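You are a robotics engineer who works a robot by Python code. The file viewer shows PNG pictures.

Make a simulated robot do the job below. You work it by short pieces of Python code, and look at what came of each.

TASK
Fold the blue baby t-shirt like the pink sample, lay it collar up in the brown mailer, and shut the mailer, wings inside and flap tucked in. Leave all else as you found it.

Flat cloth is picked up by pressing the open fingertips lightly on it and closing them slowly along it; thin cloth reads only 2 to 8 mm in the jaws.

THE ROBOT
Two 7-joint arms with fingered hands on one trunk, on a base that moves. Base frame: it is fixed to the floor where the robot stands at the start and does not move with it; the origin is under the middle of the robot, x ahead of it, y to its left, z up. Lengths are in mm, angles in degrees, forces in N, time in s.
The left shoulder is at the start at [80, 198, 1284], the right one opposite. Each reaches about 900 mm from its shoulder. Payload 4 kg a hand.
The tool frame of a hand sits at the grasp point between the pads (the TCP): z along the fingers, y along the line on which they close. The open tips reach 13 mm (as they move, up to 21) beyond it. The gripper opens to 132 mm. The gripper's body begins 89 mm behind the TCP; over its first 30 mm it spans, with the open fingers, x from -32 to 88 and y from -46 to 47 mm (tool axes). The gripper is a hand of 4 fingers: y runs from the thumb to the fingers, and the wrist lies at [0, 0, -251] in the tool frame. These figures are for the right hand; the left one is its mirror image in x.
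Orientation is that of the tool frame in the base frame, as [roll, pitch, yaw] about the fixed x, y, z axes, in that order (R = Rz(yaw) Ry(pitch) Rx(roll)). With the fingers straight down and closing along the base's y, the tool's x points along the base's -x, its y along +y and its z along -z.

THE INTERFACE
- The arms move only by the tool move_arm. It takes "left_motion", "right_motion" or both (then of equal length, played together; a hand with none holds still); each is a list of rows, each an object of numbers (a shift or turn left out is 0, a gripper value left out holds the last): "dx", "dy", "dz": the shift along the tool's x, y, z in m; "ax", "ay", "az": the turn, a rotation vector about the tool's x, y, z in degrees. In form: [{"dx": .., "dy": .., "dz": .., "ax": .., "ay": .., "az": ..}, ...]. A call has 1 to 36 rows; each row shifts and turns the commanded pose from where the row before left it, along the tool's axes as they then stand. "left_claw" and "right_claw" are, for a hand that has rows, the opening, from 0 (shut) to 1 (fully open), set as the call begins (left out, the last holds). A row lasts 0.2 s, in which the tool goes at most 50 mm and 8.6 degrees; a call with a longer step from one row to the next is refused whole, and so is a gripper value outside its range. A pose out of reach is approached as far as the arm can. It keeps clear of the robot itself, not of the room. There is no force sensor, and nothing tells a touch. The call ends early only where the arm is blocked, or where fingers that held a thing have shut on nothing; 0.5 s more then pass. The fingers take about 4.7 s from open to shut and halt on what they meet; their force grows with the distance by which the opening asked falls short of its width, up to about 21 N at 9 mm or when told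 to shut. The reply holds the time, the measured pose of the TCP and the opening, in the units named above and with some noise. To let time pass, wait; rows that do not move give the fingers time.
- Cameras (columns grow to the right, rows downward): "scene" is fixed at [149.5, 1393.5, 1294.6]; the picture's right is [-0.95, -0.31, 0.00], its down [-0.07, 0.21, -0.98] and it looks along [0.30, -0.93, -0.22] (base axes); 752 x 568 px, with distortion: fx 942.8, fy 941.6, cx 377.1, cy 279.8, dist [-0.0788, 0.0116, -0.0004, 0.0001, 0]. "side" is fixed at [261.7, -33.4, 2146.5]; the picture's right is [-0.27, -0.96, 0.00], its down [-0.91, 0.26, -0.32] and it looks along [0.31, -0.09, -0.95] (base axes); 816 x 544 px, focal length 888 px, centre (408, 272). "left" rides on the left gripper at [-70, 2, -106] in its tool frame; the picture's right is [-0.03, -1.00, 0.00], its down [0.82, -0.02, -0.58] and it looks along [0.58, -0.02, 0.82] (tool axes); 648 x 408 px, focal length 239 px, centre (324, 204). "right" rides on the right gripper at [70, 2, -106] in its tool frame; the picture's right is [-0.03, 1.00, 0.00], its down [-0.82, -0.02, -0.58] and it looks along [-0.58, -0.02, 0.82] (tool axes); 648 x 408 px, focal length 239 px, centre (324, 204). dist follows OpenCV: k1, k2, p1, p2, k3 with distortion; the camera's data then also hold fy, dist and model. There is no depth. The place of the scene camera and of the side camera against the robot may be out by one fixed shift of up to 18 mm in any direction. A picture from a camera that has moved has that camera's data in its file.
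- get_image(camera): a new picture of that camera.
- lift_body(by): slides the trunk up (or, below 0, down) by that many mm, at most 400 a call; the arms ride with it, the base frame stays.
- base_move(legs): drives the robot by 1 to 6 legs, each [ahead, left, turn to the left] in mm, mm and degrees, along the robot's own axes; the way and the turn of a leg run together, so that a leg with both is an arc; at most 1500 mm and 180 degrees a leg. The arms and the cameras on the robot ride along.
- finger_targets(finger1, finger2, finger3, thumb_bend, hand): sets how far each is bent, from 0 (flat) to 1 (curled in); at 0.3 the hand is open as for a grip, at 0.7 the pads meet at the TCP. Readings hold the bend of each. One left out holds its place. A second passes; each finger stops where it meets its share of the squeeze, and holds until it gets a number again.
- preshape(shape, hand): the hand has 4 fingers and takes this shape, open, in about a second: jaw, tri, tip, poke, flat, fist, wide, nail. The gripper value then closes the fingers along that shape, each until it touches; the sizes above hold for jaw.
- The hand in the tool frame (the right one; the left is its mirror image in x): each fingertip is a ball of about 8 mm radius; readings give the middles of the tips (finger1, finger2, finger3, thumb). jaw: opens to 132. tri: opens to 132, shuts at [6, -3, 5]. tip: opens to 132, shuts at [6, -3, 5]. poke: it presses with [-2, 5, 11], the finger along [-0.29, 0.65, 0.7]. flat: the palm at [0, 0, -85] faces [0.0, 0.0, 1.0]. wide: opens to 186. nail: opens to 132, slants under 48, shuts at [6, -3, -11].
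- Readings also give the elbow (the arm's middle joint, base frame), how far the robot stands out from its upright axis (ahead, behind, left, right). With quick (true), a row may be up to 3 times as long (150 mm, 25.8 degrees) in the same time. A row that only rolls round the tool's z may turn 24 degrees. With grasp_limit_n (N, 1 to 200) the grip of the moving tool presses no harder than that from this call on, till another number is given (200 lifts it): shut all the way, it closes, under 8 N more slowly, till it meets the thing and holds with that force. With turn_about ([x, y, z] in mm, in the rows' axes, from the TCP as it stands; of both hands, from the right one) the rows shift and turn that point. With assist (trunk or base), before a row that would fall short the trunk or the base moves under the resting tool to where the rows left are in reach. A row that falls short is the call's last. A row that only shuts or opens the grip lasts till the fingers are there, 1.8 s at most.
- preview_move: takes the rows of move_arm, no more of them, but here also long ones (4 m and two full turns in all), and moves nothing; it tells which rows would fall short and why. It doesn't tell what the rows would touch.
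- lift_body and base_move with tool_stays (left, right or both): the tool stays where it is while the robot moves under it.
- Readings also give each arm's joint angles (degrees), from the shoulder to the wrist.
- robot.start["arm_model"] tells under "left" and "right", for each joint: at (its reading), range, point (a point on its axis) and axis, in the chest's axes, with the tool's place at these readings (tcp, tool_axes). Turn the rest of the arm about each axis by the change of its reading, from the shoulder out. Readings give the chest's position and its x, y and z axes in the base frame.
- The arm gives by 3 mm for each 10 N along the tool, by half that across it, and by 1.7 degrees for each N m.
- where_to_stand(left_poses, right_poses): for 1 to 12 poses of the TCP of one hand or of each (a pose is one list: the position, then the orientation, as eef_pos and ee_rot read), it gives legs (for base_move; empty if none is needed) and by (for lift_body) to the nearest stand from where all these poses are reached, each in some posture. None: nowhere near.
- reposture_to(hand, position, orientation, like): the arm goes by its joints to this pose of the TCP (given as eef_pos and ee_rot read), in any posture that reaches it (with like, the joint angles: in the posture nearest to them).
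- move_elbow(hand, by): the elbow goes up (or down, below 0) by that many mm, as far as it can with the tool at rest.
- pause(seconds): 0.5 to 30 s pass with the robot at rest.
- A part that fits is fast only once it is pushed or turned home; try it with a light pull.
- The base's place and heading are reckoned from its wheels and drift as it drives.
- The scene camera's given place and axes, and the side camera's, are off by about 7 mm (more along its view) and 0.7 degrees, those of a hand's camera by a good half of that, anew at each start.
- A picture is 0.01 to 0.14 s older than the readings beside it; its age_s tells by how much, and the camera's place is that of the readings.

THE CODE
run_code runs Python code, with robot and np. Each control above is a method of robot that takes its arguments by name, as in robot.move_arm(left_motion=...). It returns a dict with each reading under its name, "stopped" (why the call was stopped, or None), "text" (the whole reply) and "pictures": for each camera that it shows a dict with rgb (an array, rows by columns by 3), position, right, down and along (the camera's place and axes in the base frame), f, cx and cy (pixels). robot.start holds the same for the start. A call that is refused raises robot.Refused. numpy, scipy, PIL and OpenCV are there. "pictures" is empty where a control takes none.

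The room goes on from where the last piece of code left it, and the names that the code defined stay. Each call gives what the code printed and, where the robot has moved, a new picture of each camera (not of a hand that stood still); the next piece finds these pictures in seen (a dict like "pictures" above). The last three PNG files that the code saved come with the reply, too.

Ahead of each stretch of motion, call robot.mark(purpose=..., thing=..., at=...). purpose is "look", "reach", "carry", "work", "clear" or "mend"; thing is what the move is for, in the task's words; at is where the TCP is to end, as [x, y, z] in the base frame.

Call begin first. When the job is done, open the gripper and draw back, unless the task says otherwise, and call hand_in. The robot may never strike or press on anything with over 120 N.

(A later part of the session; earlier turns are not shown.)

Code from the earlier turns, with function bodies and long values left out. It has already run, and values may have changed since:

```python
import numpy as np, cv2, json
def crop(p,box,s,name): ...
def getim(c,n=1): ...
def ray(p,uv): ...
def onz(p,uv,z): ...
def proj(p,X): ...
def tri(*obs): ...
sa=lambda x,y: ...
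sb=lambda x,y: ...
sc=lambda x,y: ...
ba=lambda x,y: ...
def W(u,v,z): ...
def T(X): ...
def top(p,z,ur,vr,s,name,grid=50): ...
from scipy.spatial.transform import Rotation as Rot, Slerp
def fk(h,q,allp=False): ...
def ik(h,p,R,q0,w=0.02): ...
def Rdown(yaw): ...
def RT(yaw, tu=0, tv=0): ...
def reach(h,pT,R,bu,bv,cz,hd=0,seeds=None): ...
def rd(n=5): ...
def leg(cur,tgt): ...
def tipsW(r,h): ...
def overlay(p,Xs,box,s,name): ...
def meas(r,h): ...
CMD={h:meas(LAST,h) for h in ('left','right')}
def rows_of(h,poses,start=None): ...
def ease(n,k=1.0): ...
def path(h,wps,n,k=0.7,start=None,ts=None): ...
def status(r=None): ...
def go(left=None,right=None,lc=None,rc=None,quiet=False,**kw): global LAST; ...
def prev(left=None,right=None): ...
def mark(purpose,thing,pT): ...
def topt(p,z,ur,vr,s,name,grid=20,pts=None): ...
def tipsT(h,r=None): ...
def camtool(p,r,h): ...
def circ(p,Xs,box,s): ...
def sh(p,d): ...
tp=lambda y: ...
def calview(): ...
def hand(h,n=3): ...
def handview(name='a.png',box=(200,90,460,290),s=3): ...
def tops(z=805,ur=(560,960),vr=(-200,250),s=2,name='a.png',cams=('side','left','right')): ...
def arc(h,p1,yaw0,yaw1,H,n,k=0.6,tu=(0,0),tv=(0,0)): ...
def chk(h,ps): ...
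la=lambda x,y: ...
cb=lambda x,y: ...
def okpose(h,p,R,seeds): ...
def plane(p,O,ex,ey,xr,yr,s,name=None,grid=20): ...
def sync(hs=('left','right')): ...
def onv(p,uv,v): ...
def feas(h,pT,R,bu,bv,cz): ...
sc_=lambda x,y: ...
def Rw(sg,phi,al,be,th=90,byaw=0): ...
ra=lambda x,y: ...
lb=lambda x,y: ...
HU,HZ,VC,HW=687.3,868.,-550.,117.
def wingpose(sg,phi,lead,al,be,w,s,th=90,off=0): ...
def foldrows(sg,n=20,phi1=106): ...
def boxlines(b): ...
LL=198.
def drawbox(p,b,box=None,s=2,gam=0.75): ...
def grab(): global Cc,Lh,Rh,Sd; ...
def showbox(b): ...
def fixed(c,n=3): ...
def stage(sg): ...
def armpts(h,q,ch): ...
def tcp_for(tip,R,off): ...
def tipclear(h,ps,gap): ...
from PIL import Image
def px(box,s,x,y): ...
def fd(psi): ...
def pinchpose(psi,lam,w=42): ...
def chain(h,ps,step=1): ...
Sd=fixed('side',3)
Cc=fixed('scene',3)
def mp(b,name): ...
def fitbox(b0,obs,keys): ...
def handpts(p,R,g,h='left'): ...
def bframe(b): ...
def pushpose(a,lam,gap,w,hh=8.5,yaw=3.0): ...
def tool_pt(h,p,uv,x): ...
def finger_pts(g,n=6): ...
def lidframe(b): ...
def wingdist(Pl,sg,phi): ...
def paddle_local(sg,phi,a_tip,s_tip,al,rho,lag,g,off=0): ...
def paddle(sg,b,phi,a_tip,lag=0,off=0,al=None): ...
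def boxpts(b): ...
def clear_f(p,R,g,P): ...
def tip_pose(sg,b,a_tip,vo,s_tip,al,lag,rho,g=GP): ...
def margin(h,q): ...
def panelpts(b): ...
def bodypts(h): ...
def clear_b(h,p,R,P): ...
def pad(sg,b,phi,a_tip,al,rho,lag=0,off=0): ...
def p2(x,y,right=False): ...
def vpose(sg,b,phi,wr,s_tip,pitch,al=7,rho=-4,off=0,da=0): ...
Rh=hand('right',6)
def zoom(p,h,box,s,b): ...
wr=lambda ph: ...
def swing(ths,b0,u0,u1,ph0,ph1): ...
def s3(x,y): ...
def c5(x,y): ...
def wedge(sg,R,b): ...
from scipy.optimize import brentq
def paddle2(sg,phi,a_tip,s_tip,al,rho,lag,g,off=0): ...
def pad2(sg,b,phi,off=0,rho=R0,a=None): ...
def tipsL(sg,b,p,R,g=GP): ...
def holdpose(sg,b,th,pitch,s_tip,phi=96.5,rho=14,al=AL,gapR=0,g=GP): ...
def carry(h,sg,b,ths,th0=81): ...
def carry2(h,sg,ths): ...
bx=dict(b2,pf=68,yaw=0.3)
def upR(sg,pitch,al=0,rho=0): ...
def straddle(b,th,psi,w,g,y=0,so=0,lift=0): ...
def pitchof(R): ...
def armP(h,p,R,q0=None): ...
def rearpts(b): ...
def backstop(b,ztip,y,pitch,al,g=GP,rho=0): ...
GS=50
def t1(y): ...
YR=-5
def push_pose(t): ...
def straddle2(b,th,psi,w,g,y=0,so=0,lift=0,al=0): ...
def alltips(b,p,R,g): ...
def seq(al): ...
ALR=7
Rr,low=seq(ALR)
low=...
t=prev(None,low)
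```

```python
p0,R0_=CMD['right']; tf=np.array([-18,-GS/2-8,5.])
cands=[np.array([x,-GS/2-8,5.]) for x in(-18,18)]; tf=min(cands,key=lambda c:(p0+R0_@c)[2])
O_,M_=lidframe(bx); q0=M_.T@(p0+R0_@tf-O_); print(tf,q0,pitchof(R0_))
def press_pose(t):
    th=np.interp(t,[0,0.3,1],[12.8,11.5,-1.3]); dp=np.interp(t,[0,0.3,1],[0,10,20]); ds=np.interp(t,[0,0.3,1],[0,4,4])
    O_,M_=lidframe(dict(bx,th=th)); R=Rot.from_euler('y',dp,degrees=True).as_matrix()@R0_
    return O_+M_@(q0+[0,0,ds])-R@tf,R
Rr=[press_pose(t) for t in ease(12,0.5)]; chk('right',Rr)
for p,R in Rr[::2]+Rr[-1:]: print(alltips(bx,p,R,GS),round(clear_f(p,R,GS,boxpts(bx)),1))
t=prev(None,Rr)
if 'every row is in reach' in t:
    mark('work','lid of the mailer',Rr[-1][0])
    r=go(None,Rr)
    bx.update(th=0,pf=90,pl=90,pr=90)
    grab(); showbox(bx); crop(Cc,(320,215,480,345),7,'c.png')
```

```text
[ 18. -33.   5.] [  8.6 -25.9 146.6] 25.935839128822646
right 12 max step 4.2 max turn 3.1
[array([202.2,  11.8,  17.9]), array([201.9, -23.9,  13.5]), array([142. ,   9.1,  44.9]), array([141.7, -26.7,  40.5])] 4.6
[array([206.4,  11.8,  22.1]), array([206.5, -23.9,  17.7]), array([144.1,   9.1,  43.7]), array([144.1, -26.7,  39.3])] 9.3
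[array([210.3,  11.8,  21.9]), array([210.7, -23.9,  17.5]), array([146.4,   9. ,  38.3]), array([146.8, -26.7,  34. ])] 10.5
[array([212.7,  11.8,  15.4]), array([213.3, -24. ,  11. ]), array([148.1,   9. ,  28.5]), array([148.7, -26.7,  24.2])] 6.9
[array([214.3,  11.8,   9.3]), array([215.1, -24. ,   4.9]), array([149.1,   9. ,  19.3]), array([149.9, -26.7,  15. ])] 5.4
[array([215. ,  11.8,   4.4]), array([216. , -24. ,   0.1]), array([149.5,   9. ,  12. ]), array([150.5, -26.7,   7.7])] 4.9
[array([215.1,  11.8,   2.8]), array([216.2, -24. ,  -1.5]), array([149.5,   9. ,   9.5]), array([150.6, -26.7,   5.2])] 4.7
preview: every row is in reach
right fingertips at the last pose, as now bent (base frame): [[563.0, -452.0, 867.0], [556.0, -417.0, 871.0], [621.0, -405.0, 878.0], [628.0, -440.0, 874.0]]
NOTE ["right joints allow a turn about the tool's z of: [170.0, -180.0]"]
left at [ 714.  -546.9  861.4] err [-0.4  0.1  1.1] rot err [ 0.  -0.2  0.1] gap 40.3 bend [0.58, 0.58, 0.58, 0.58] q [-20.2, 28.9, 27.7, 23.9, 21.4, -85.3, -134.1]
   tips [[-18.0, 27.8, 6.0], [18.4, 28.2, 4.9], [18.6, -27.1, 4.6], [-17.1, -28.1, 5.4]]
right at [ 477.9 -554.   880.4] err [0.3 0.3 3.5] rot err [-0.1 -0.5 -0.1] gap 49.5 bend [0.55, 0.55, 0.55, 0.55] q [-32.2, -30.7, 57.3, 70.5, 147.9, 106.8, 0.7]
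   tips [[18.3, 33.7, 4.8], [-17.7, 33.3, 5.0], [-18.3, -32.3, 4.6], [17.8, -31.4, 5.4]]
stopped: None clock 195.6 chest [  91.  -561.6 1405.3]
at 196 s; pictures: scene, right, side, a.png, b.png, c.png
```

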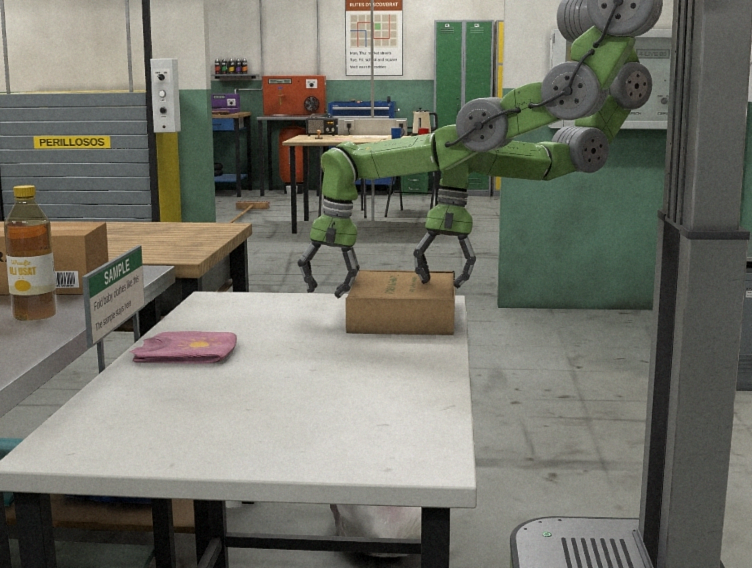

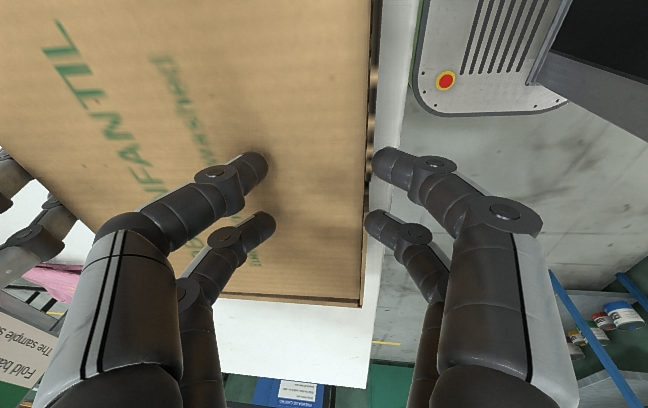

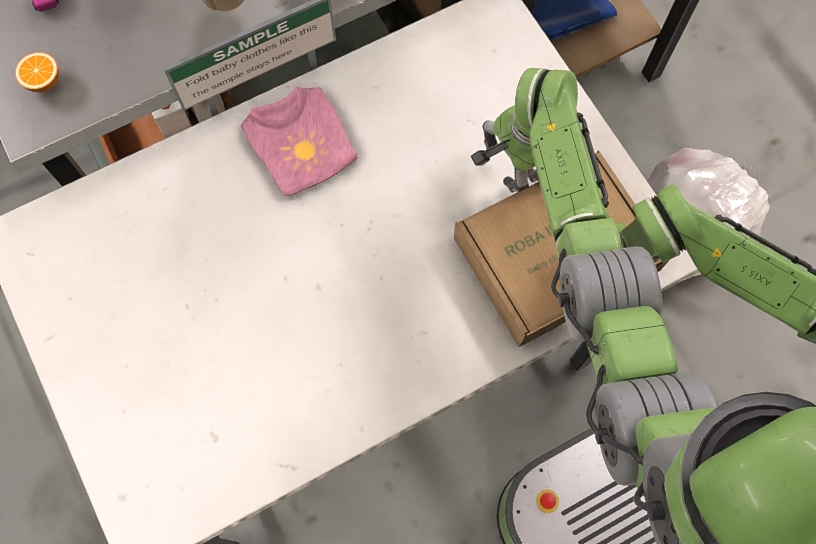

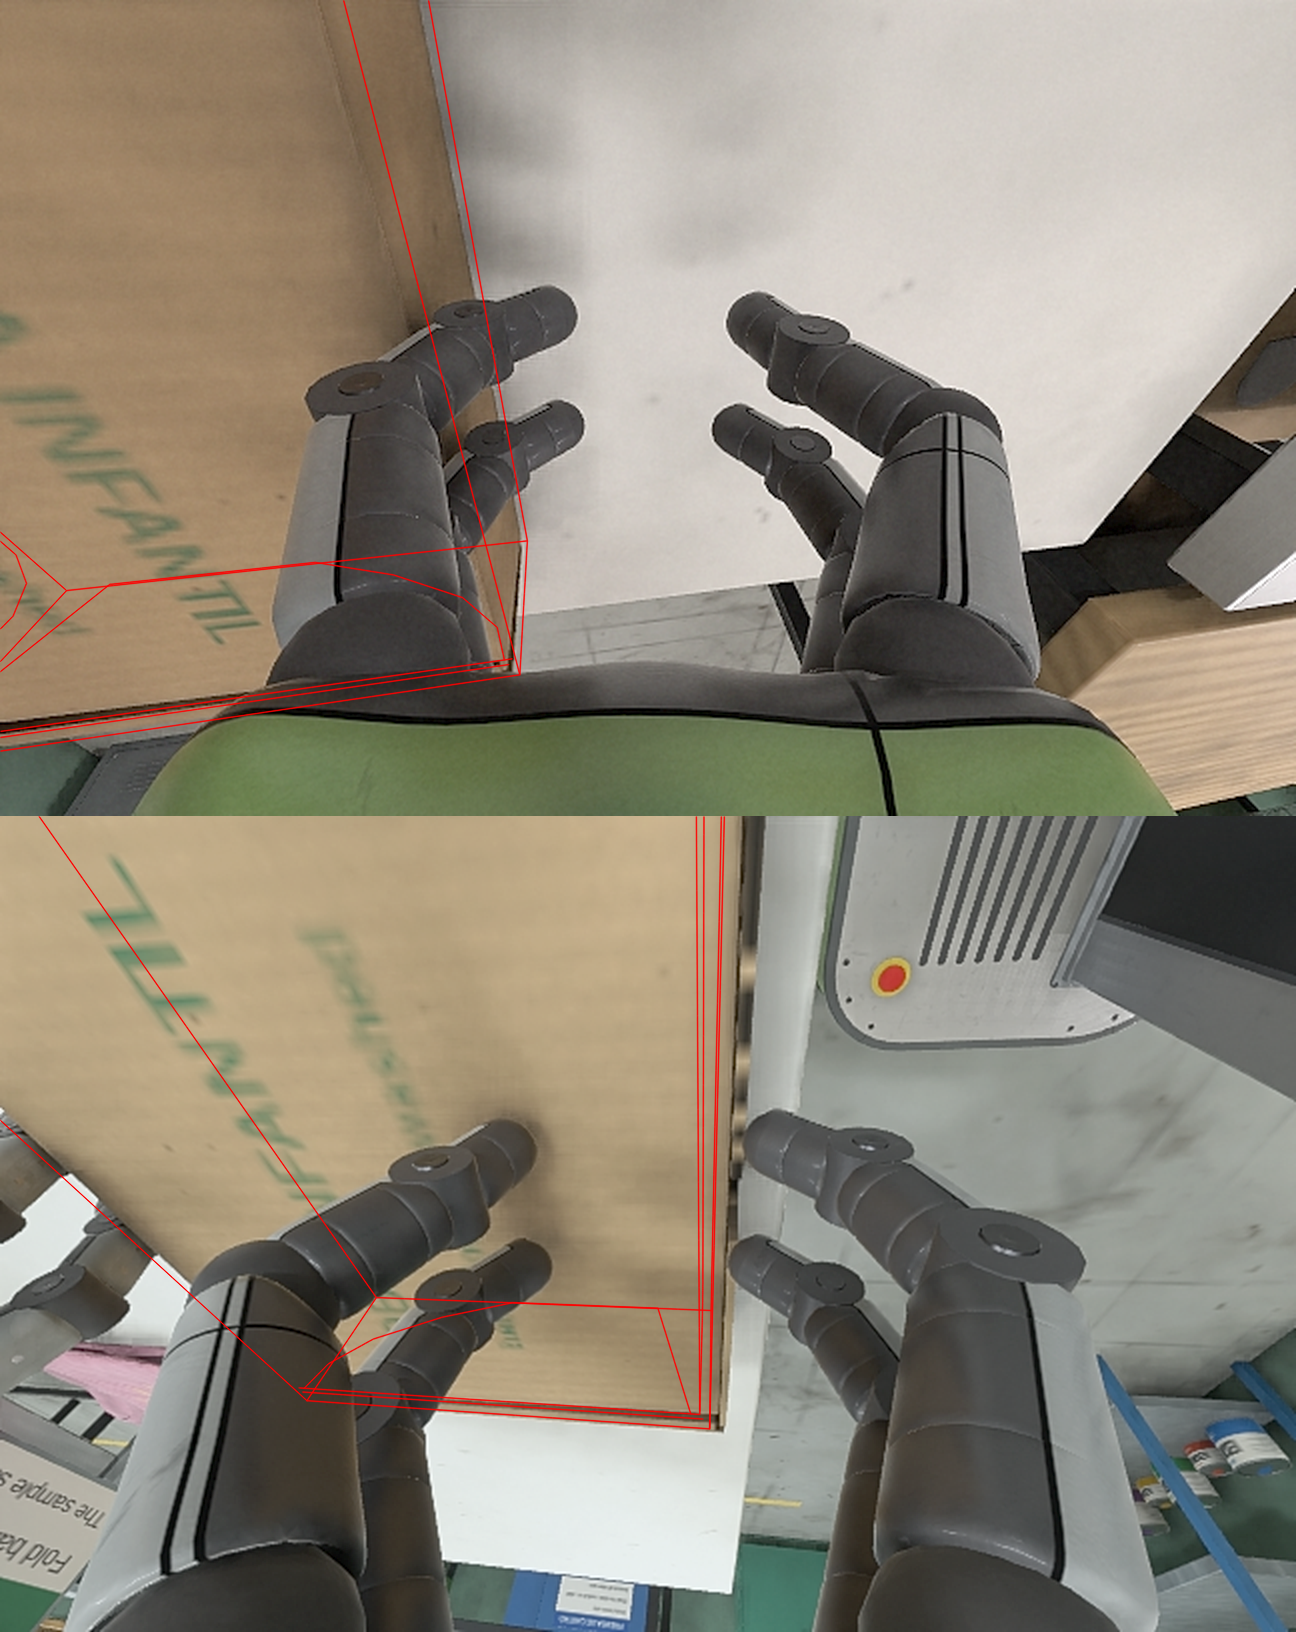

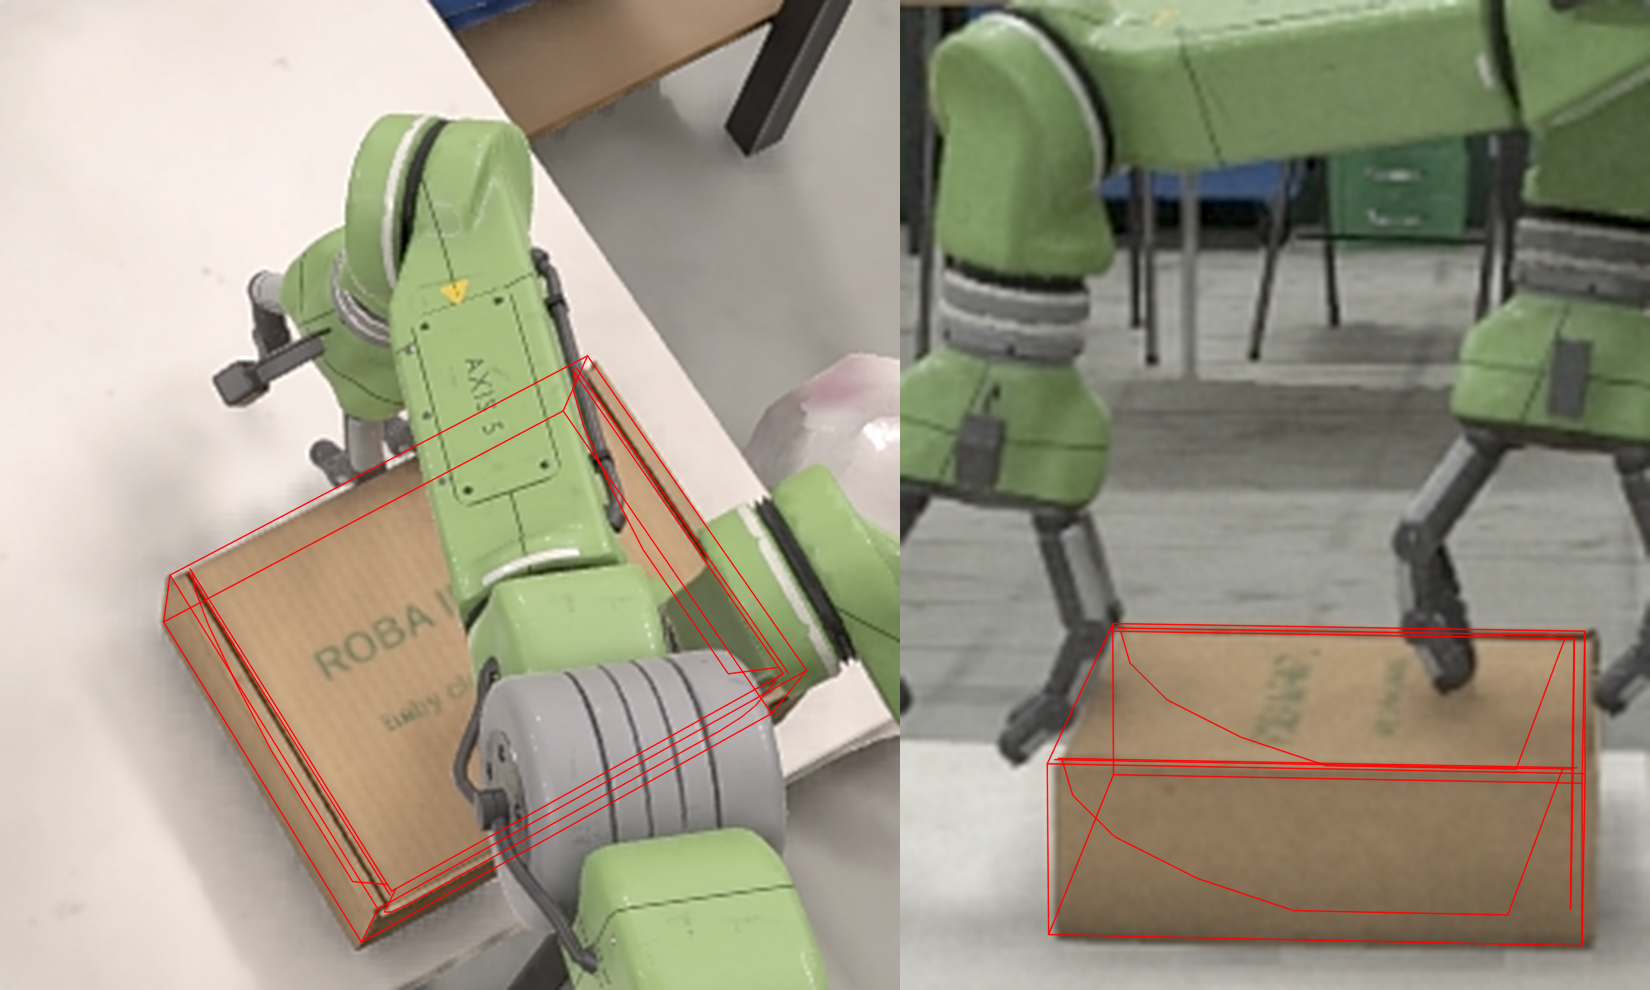

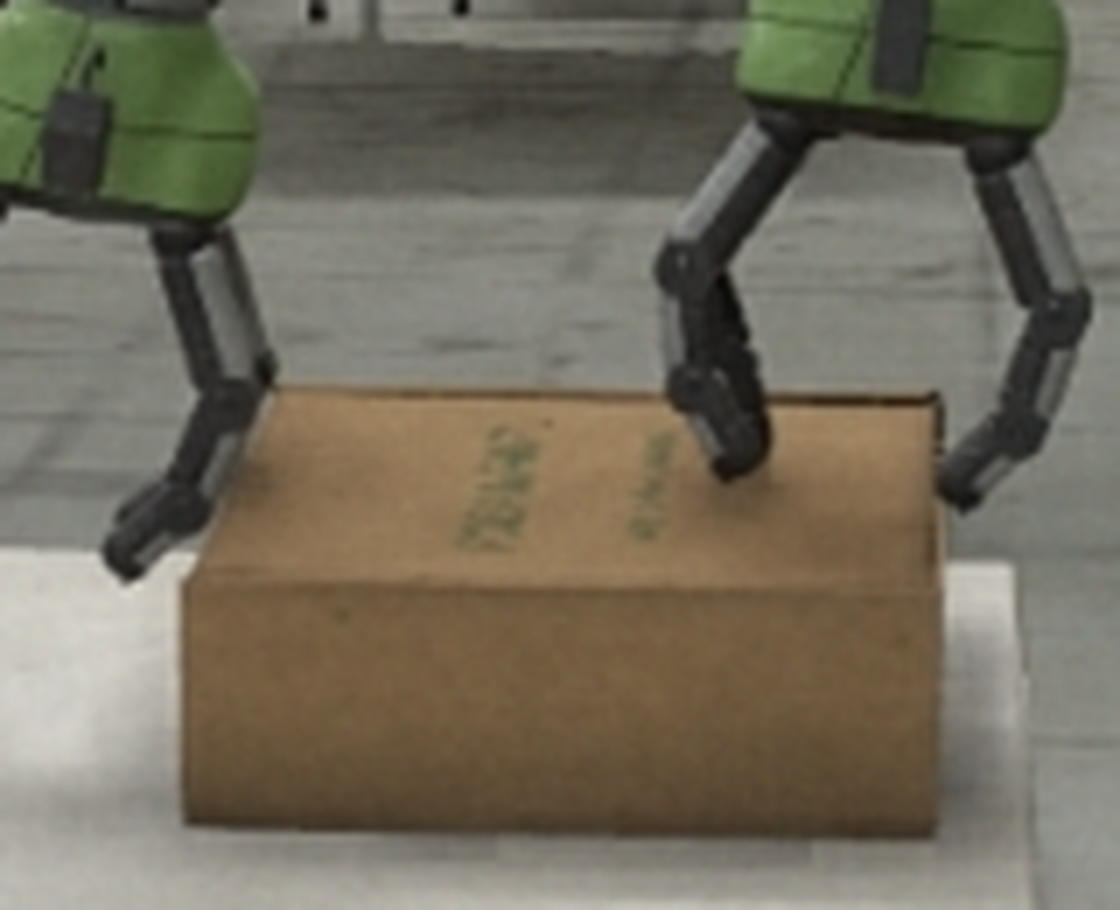

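```python
bx['u']=657.5
pl,Rl=CMD['left']; pr,Rr0=CMD['right']
Ll=path('left',[(pl+[8,4,30],Rl),(np.array([690,-480,965]),upR(1,12)),(np.array([580,-320,1020]),upR(1,15))],16,k=0.55)
Rr=path('right',[(pr+[-2,-2,25],Rr0),(np.array([478,-600,975]),upR(-1,10,5)),(np.array([490,-760,1020]),upR(-1,12,3))],16,k=0.55)
PP=np.vstack([panelpts(bx),boxpts(bx)])
for h,ps,g0 in(('left',Ll,40),('right',Rr,50)):
    chk(h,ps); print([round(clear_f(p,R,min(132,g0+5.6*(i+2)),PP)) for i,(p,R) in enumerate(ps)])
t=prev(Ll,Rr)
if 'every row is in reach' in t:
    mark('clear','mailer',Rr[-1][0])
    r=go(Ll,Rr,lc=1,rc=1)
    grab(); showbox(bx); crop(Cc,(320,235,480,345),7,'c.png')
```

```text
left 16 max step 26.6 max turn 0.7
[4, 15, 25, 35, 49, 64, 76, 86, 94, 103, 110, 116, 124, 131, 137, 142]
right 16 max step 21.2 max turn 1.2
[9, 21, 33, 48, 63, 78, 88, 97, 105, 112, 119, 125, 129, 134, 139, 144]
preview: every row is in reach
left fingertips at the last pose, as now bent (base frame): [[608.0, -166.0, 1007.0], [617.0, -201.0, 1008.0], [668.0, -189.0, 1022.0], [661.0, -153.0, 1022.0]]
right fingertips at the last pose, as now bent (base frame): [[623.0, -651.0, 1008.0], [616.0, -616.0, 1010.0], [679.0, -601.0, 1024.0], [686.0, -636.0, 1022.0]]
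NOTE ["left joints allow a turn about the tool's z of: [30.0, -320.0]", "right joints allow a turn about the tool's z of: [240.0, -130.0]"]
left at [ 579.2 -319.3 1020.1] err [-0.8  0.7  0.1] rot err [-0.1 -0.2 -0.1] gap 132.0 bend [0.3, 0.3, 0.29, 0.3] q [7.2, -33.5, 79.3, 67.7, 44.2, -122.0, -144.9]
   tips [[-18.2, 74.1, 5.4], [18.2, 74.1, 5.5], [18.0, -73.7, 6.4], [-17.4, -73.6, 5.0]]
right at [ 488.5 -759.4 1021.1] err [-1.5  0.6  1.1] rot err [0.1 0.  0.1] gap 131.3 bend [0.3, 0.3, 0.3, 0.3] q [3.4, -52.1, 78.9, 88.6, 136.6, 130.4, -49.5]
   tips [[18.2, 73.9, 6.4], [-17.9, 73.9, 6.1], [-17.9, -74.0, 5.7], [19.0, -73.4, 4.6]]
stopped: None clock 199.4 chest [  90.  -560.9 1405.2]
at 199 s; pictures: scene, right, left, side, a.png, b.png, c.png
```

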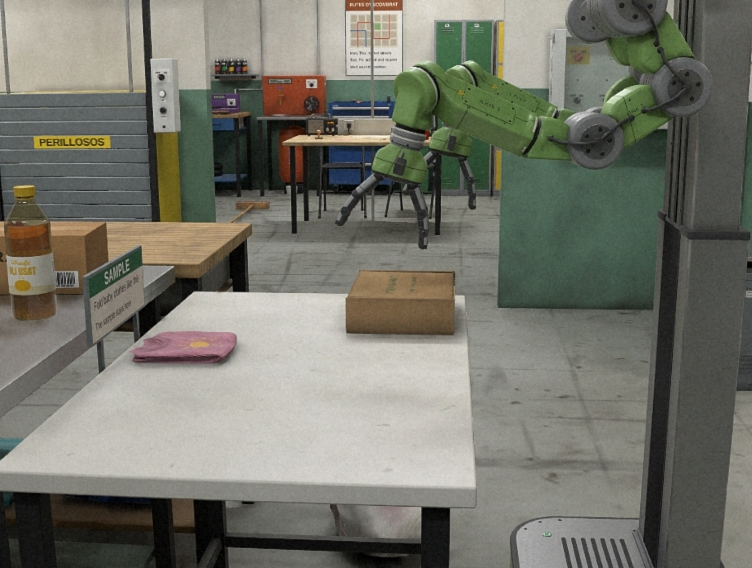

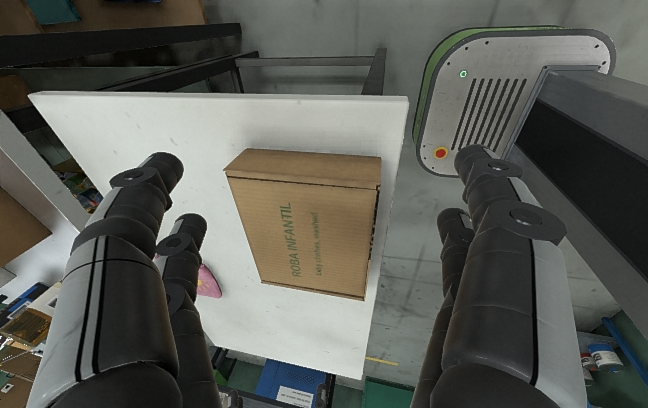

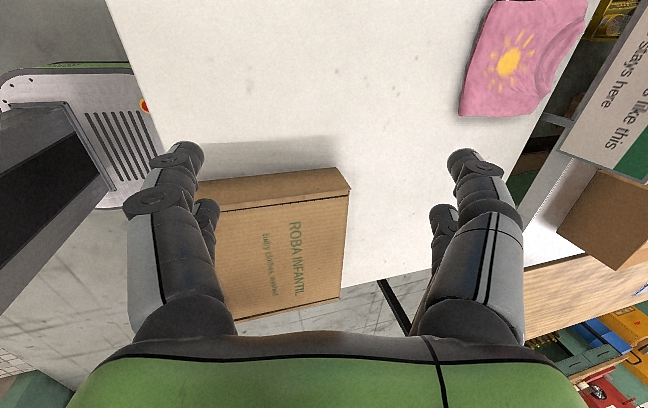

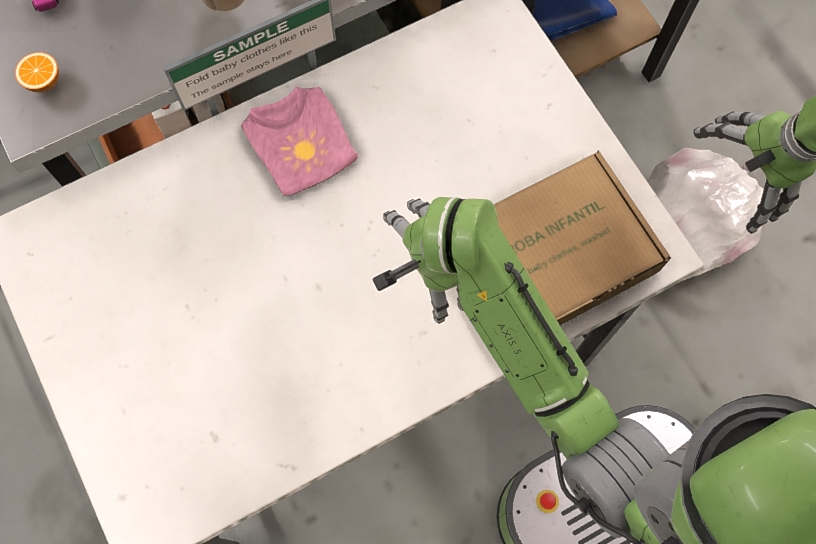

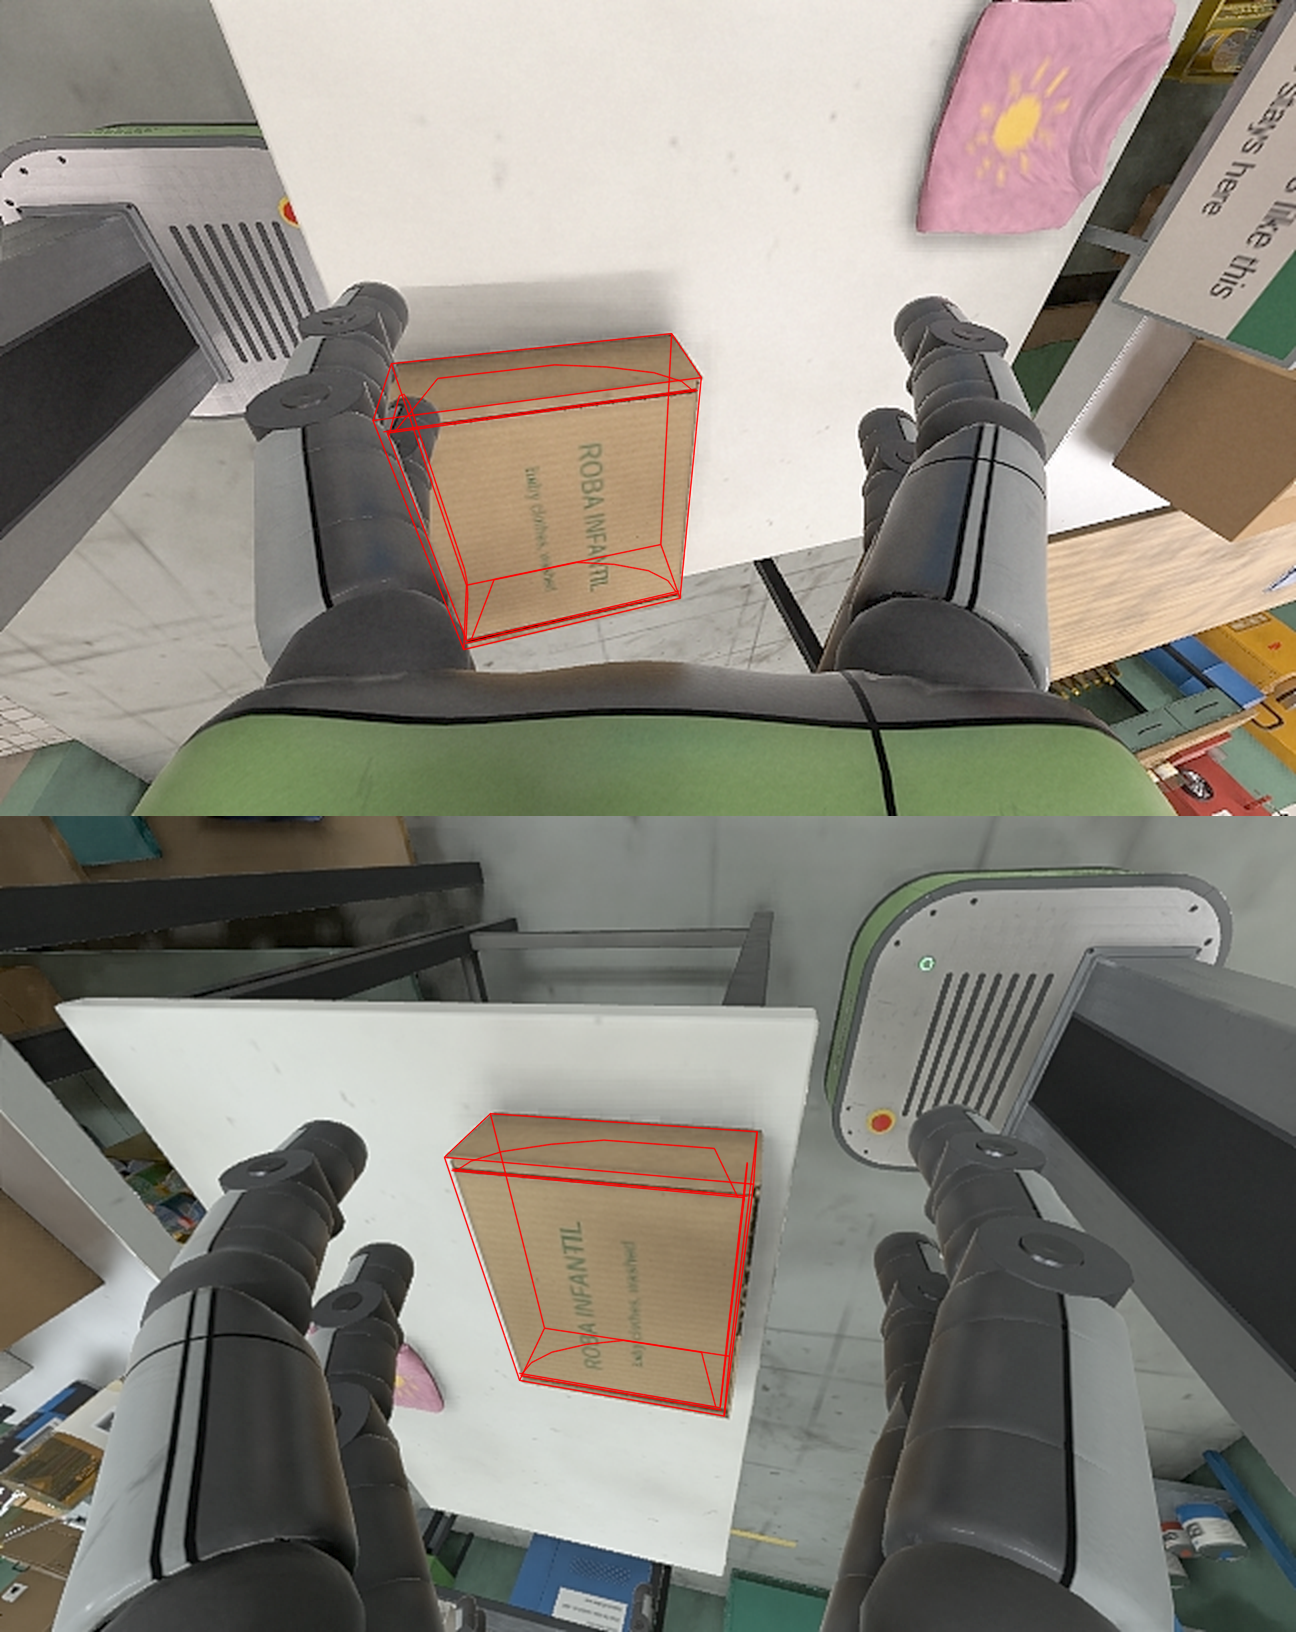

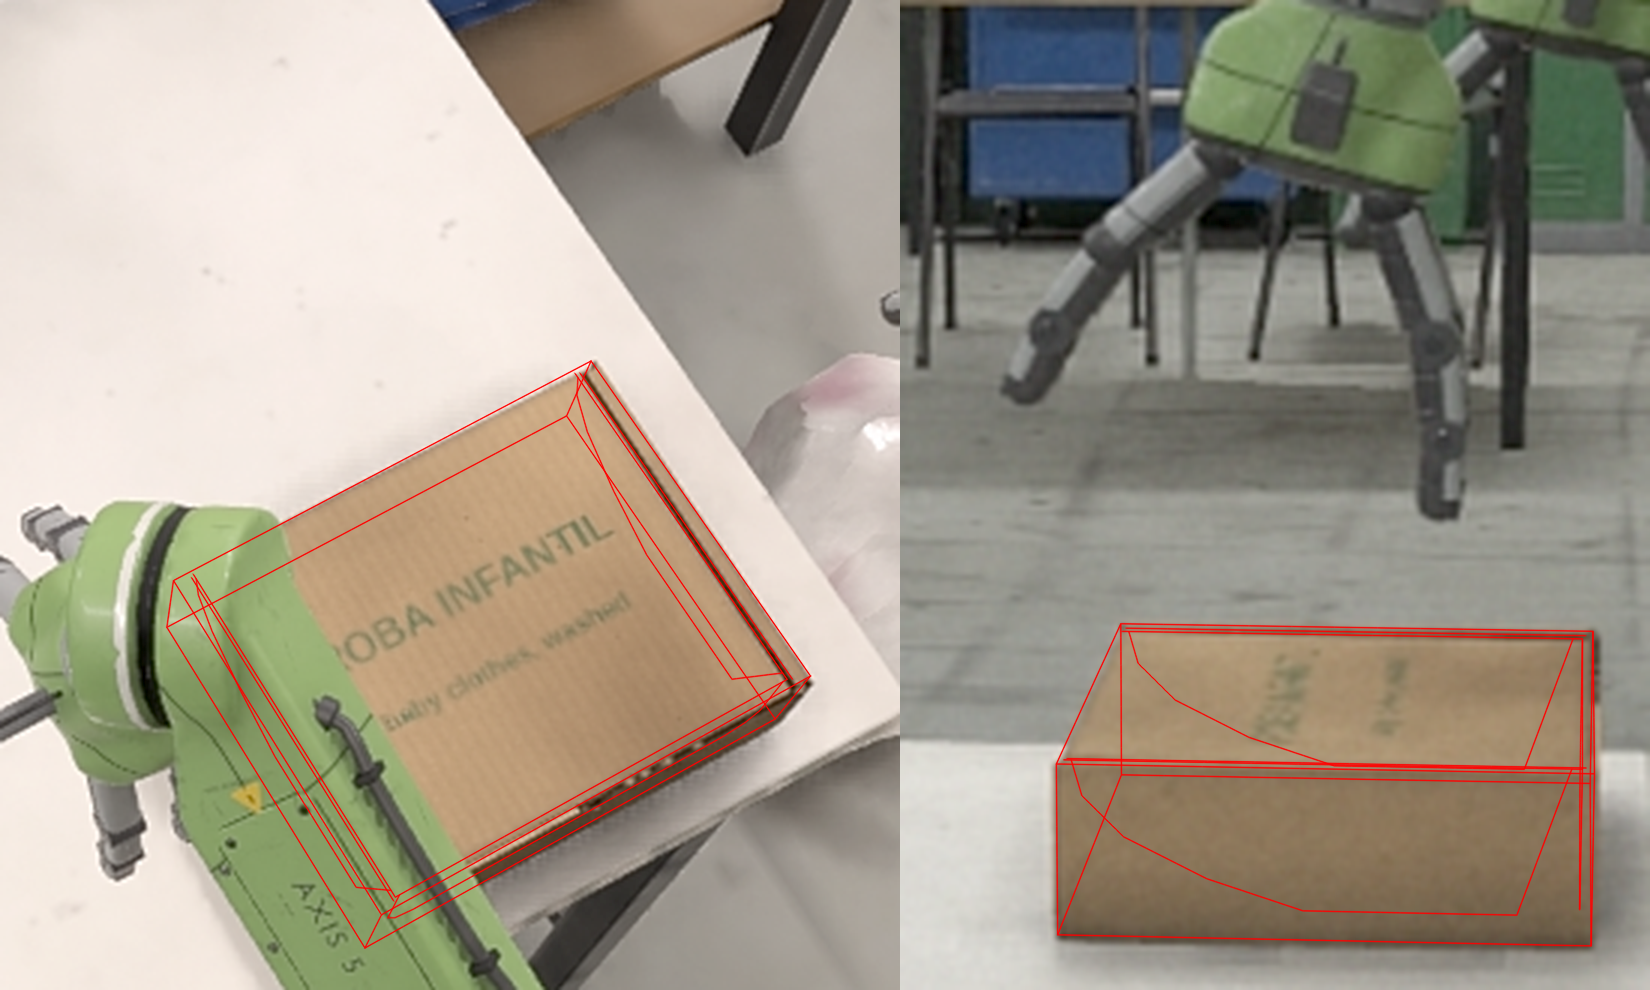

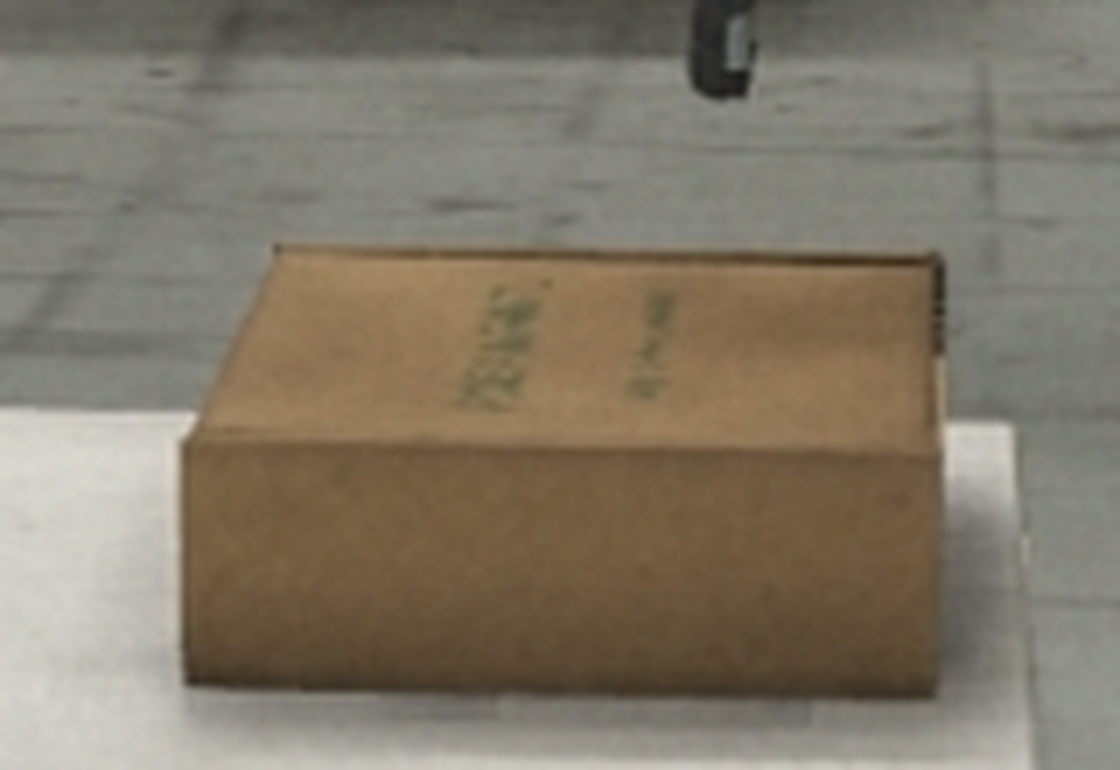

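```python
C0=Cc; R0img=Rh
robot.pause(seconds=4)
grab()
box=(335,260,465,340)
a=np.hstack([np.array(Image.fromarray(p['rgb']).crop(box).resize((780,480),Image.LANCZOS)) for p in(C0,Cc)])
box=(210,135,400,310)
b=np.hstack([np.array(Image.fromarray(p['rgb']).crop(box).resize((780,718),Image.LANCZOS)) for p in(R0img,Rh)])
Image.fromarray(np.vstack([a,b])).save('a.png')
P0=robot.start['pictures']
Image.fromarray(np.hstack([P0['side']['rgb'],Sd['rgb']])).save('b.png')
Image.fromarray(np.hstack([P0['scene']['rgb'],Cc['rgb']])).save('c.png')
```

```text
at 203 s; pictures: scene, side, a.png, b.png, c.png
```

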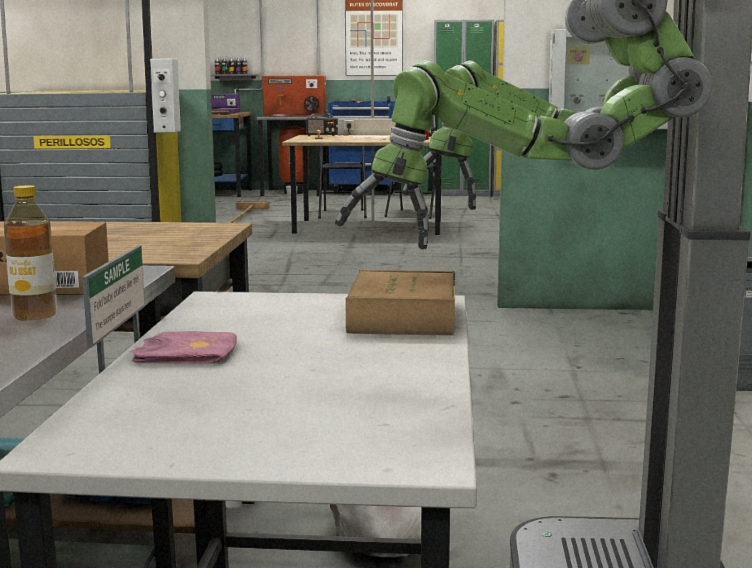

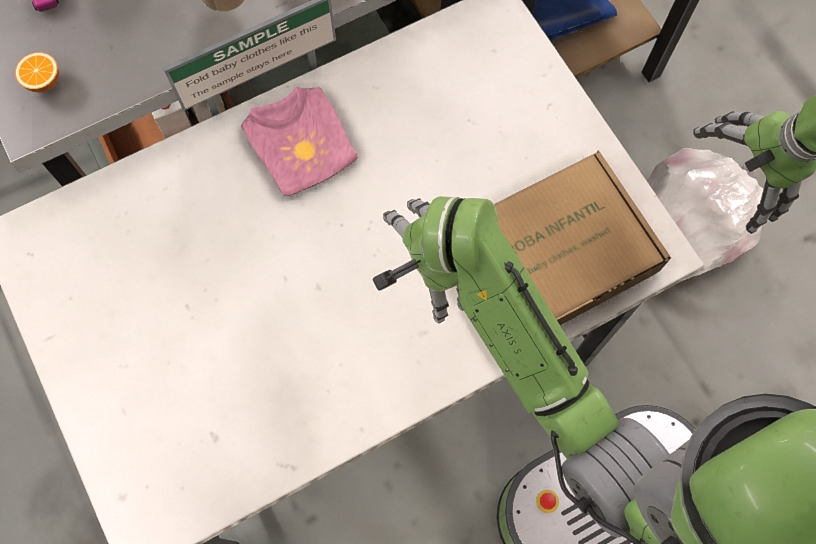

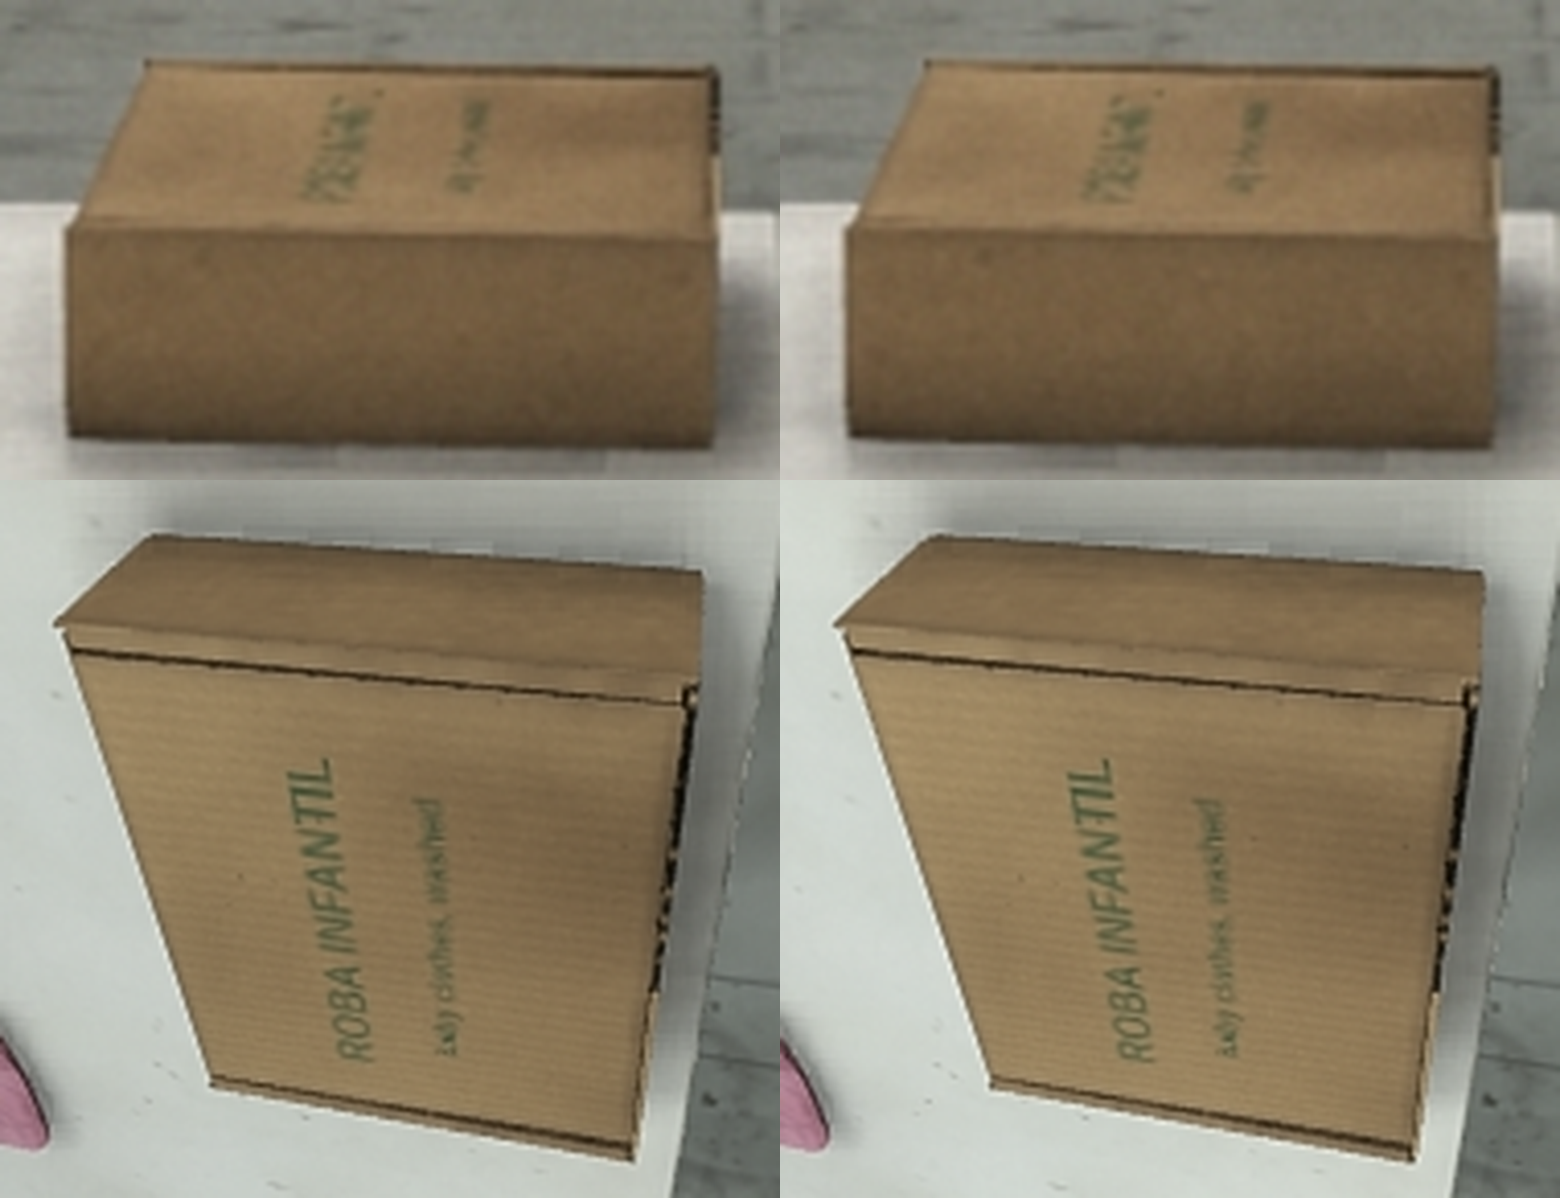

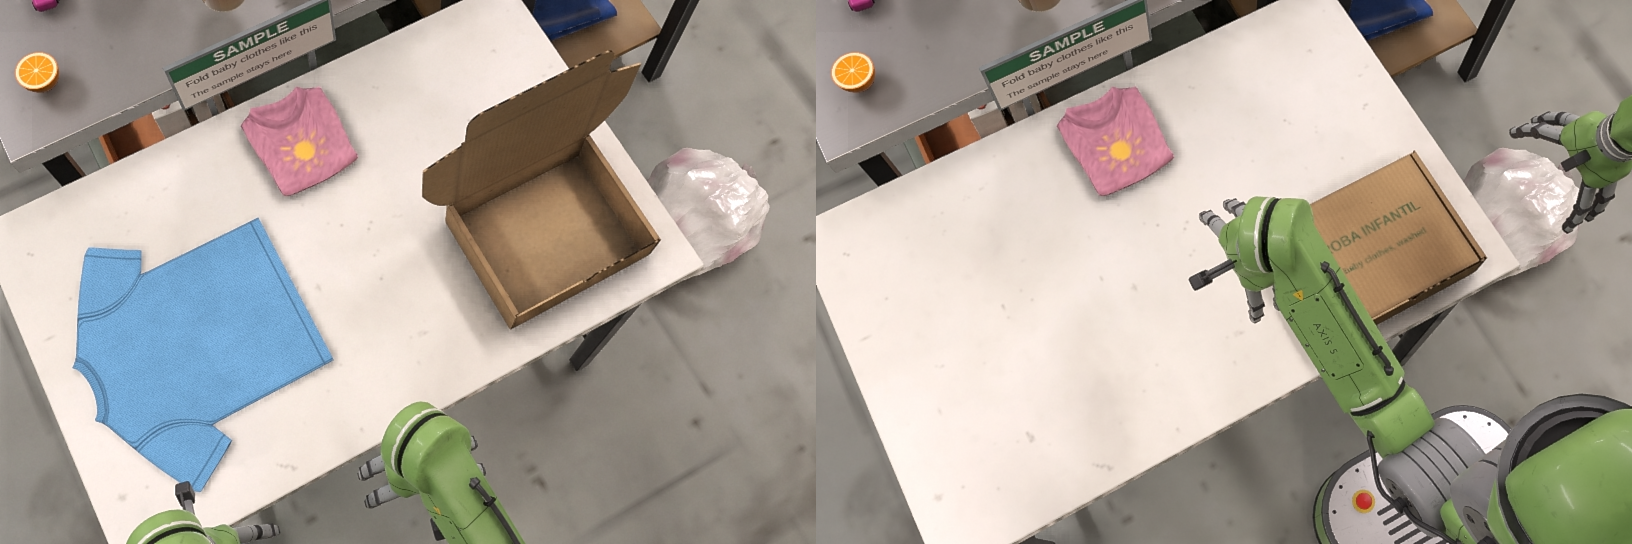

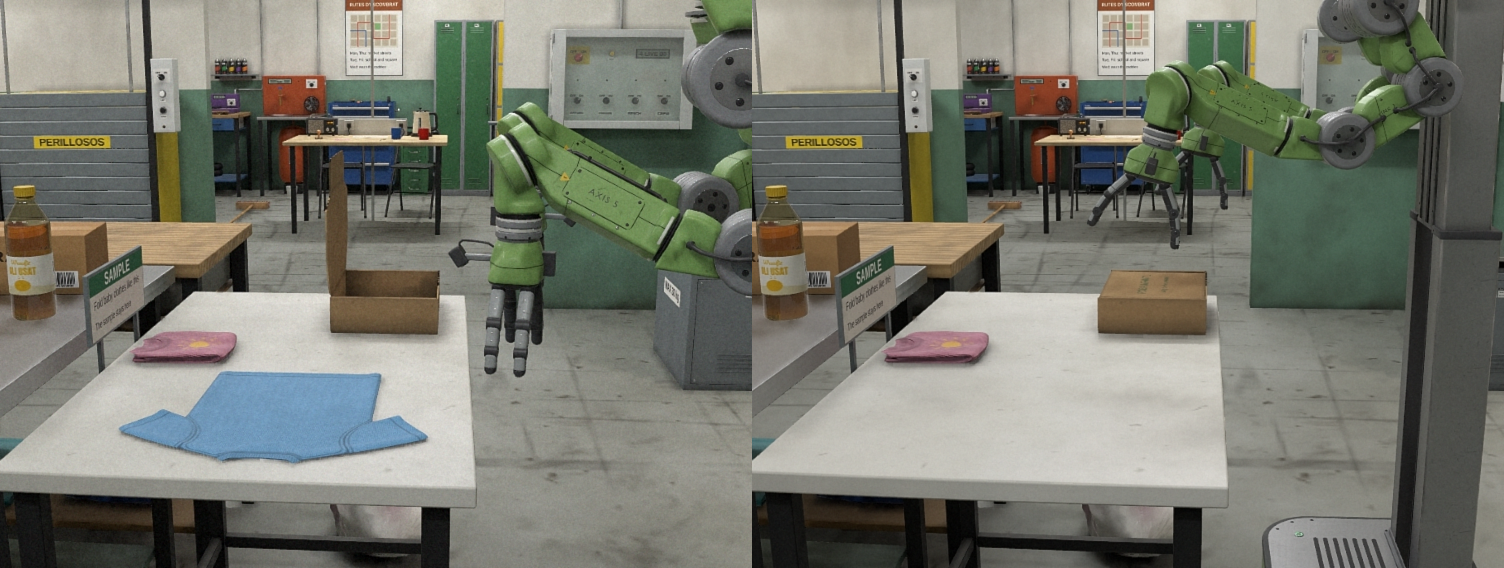

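Request:
hand_in()

```text
Handed in.
```

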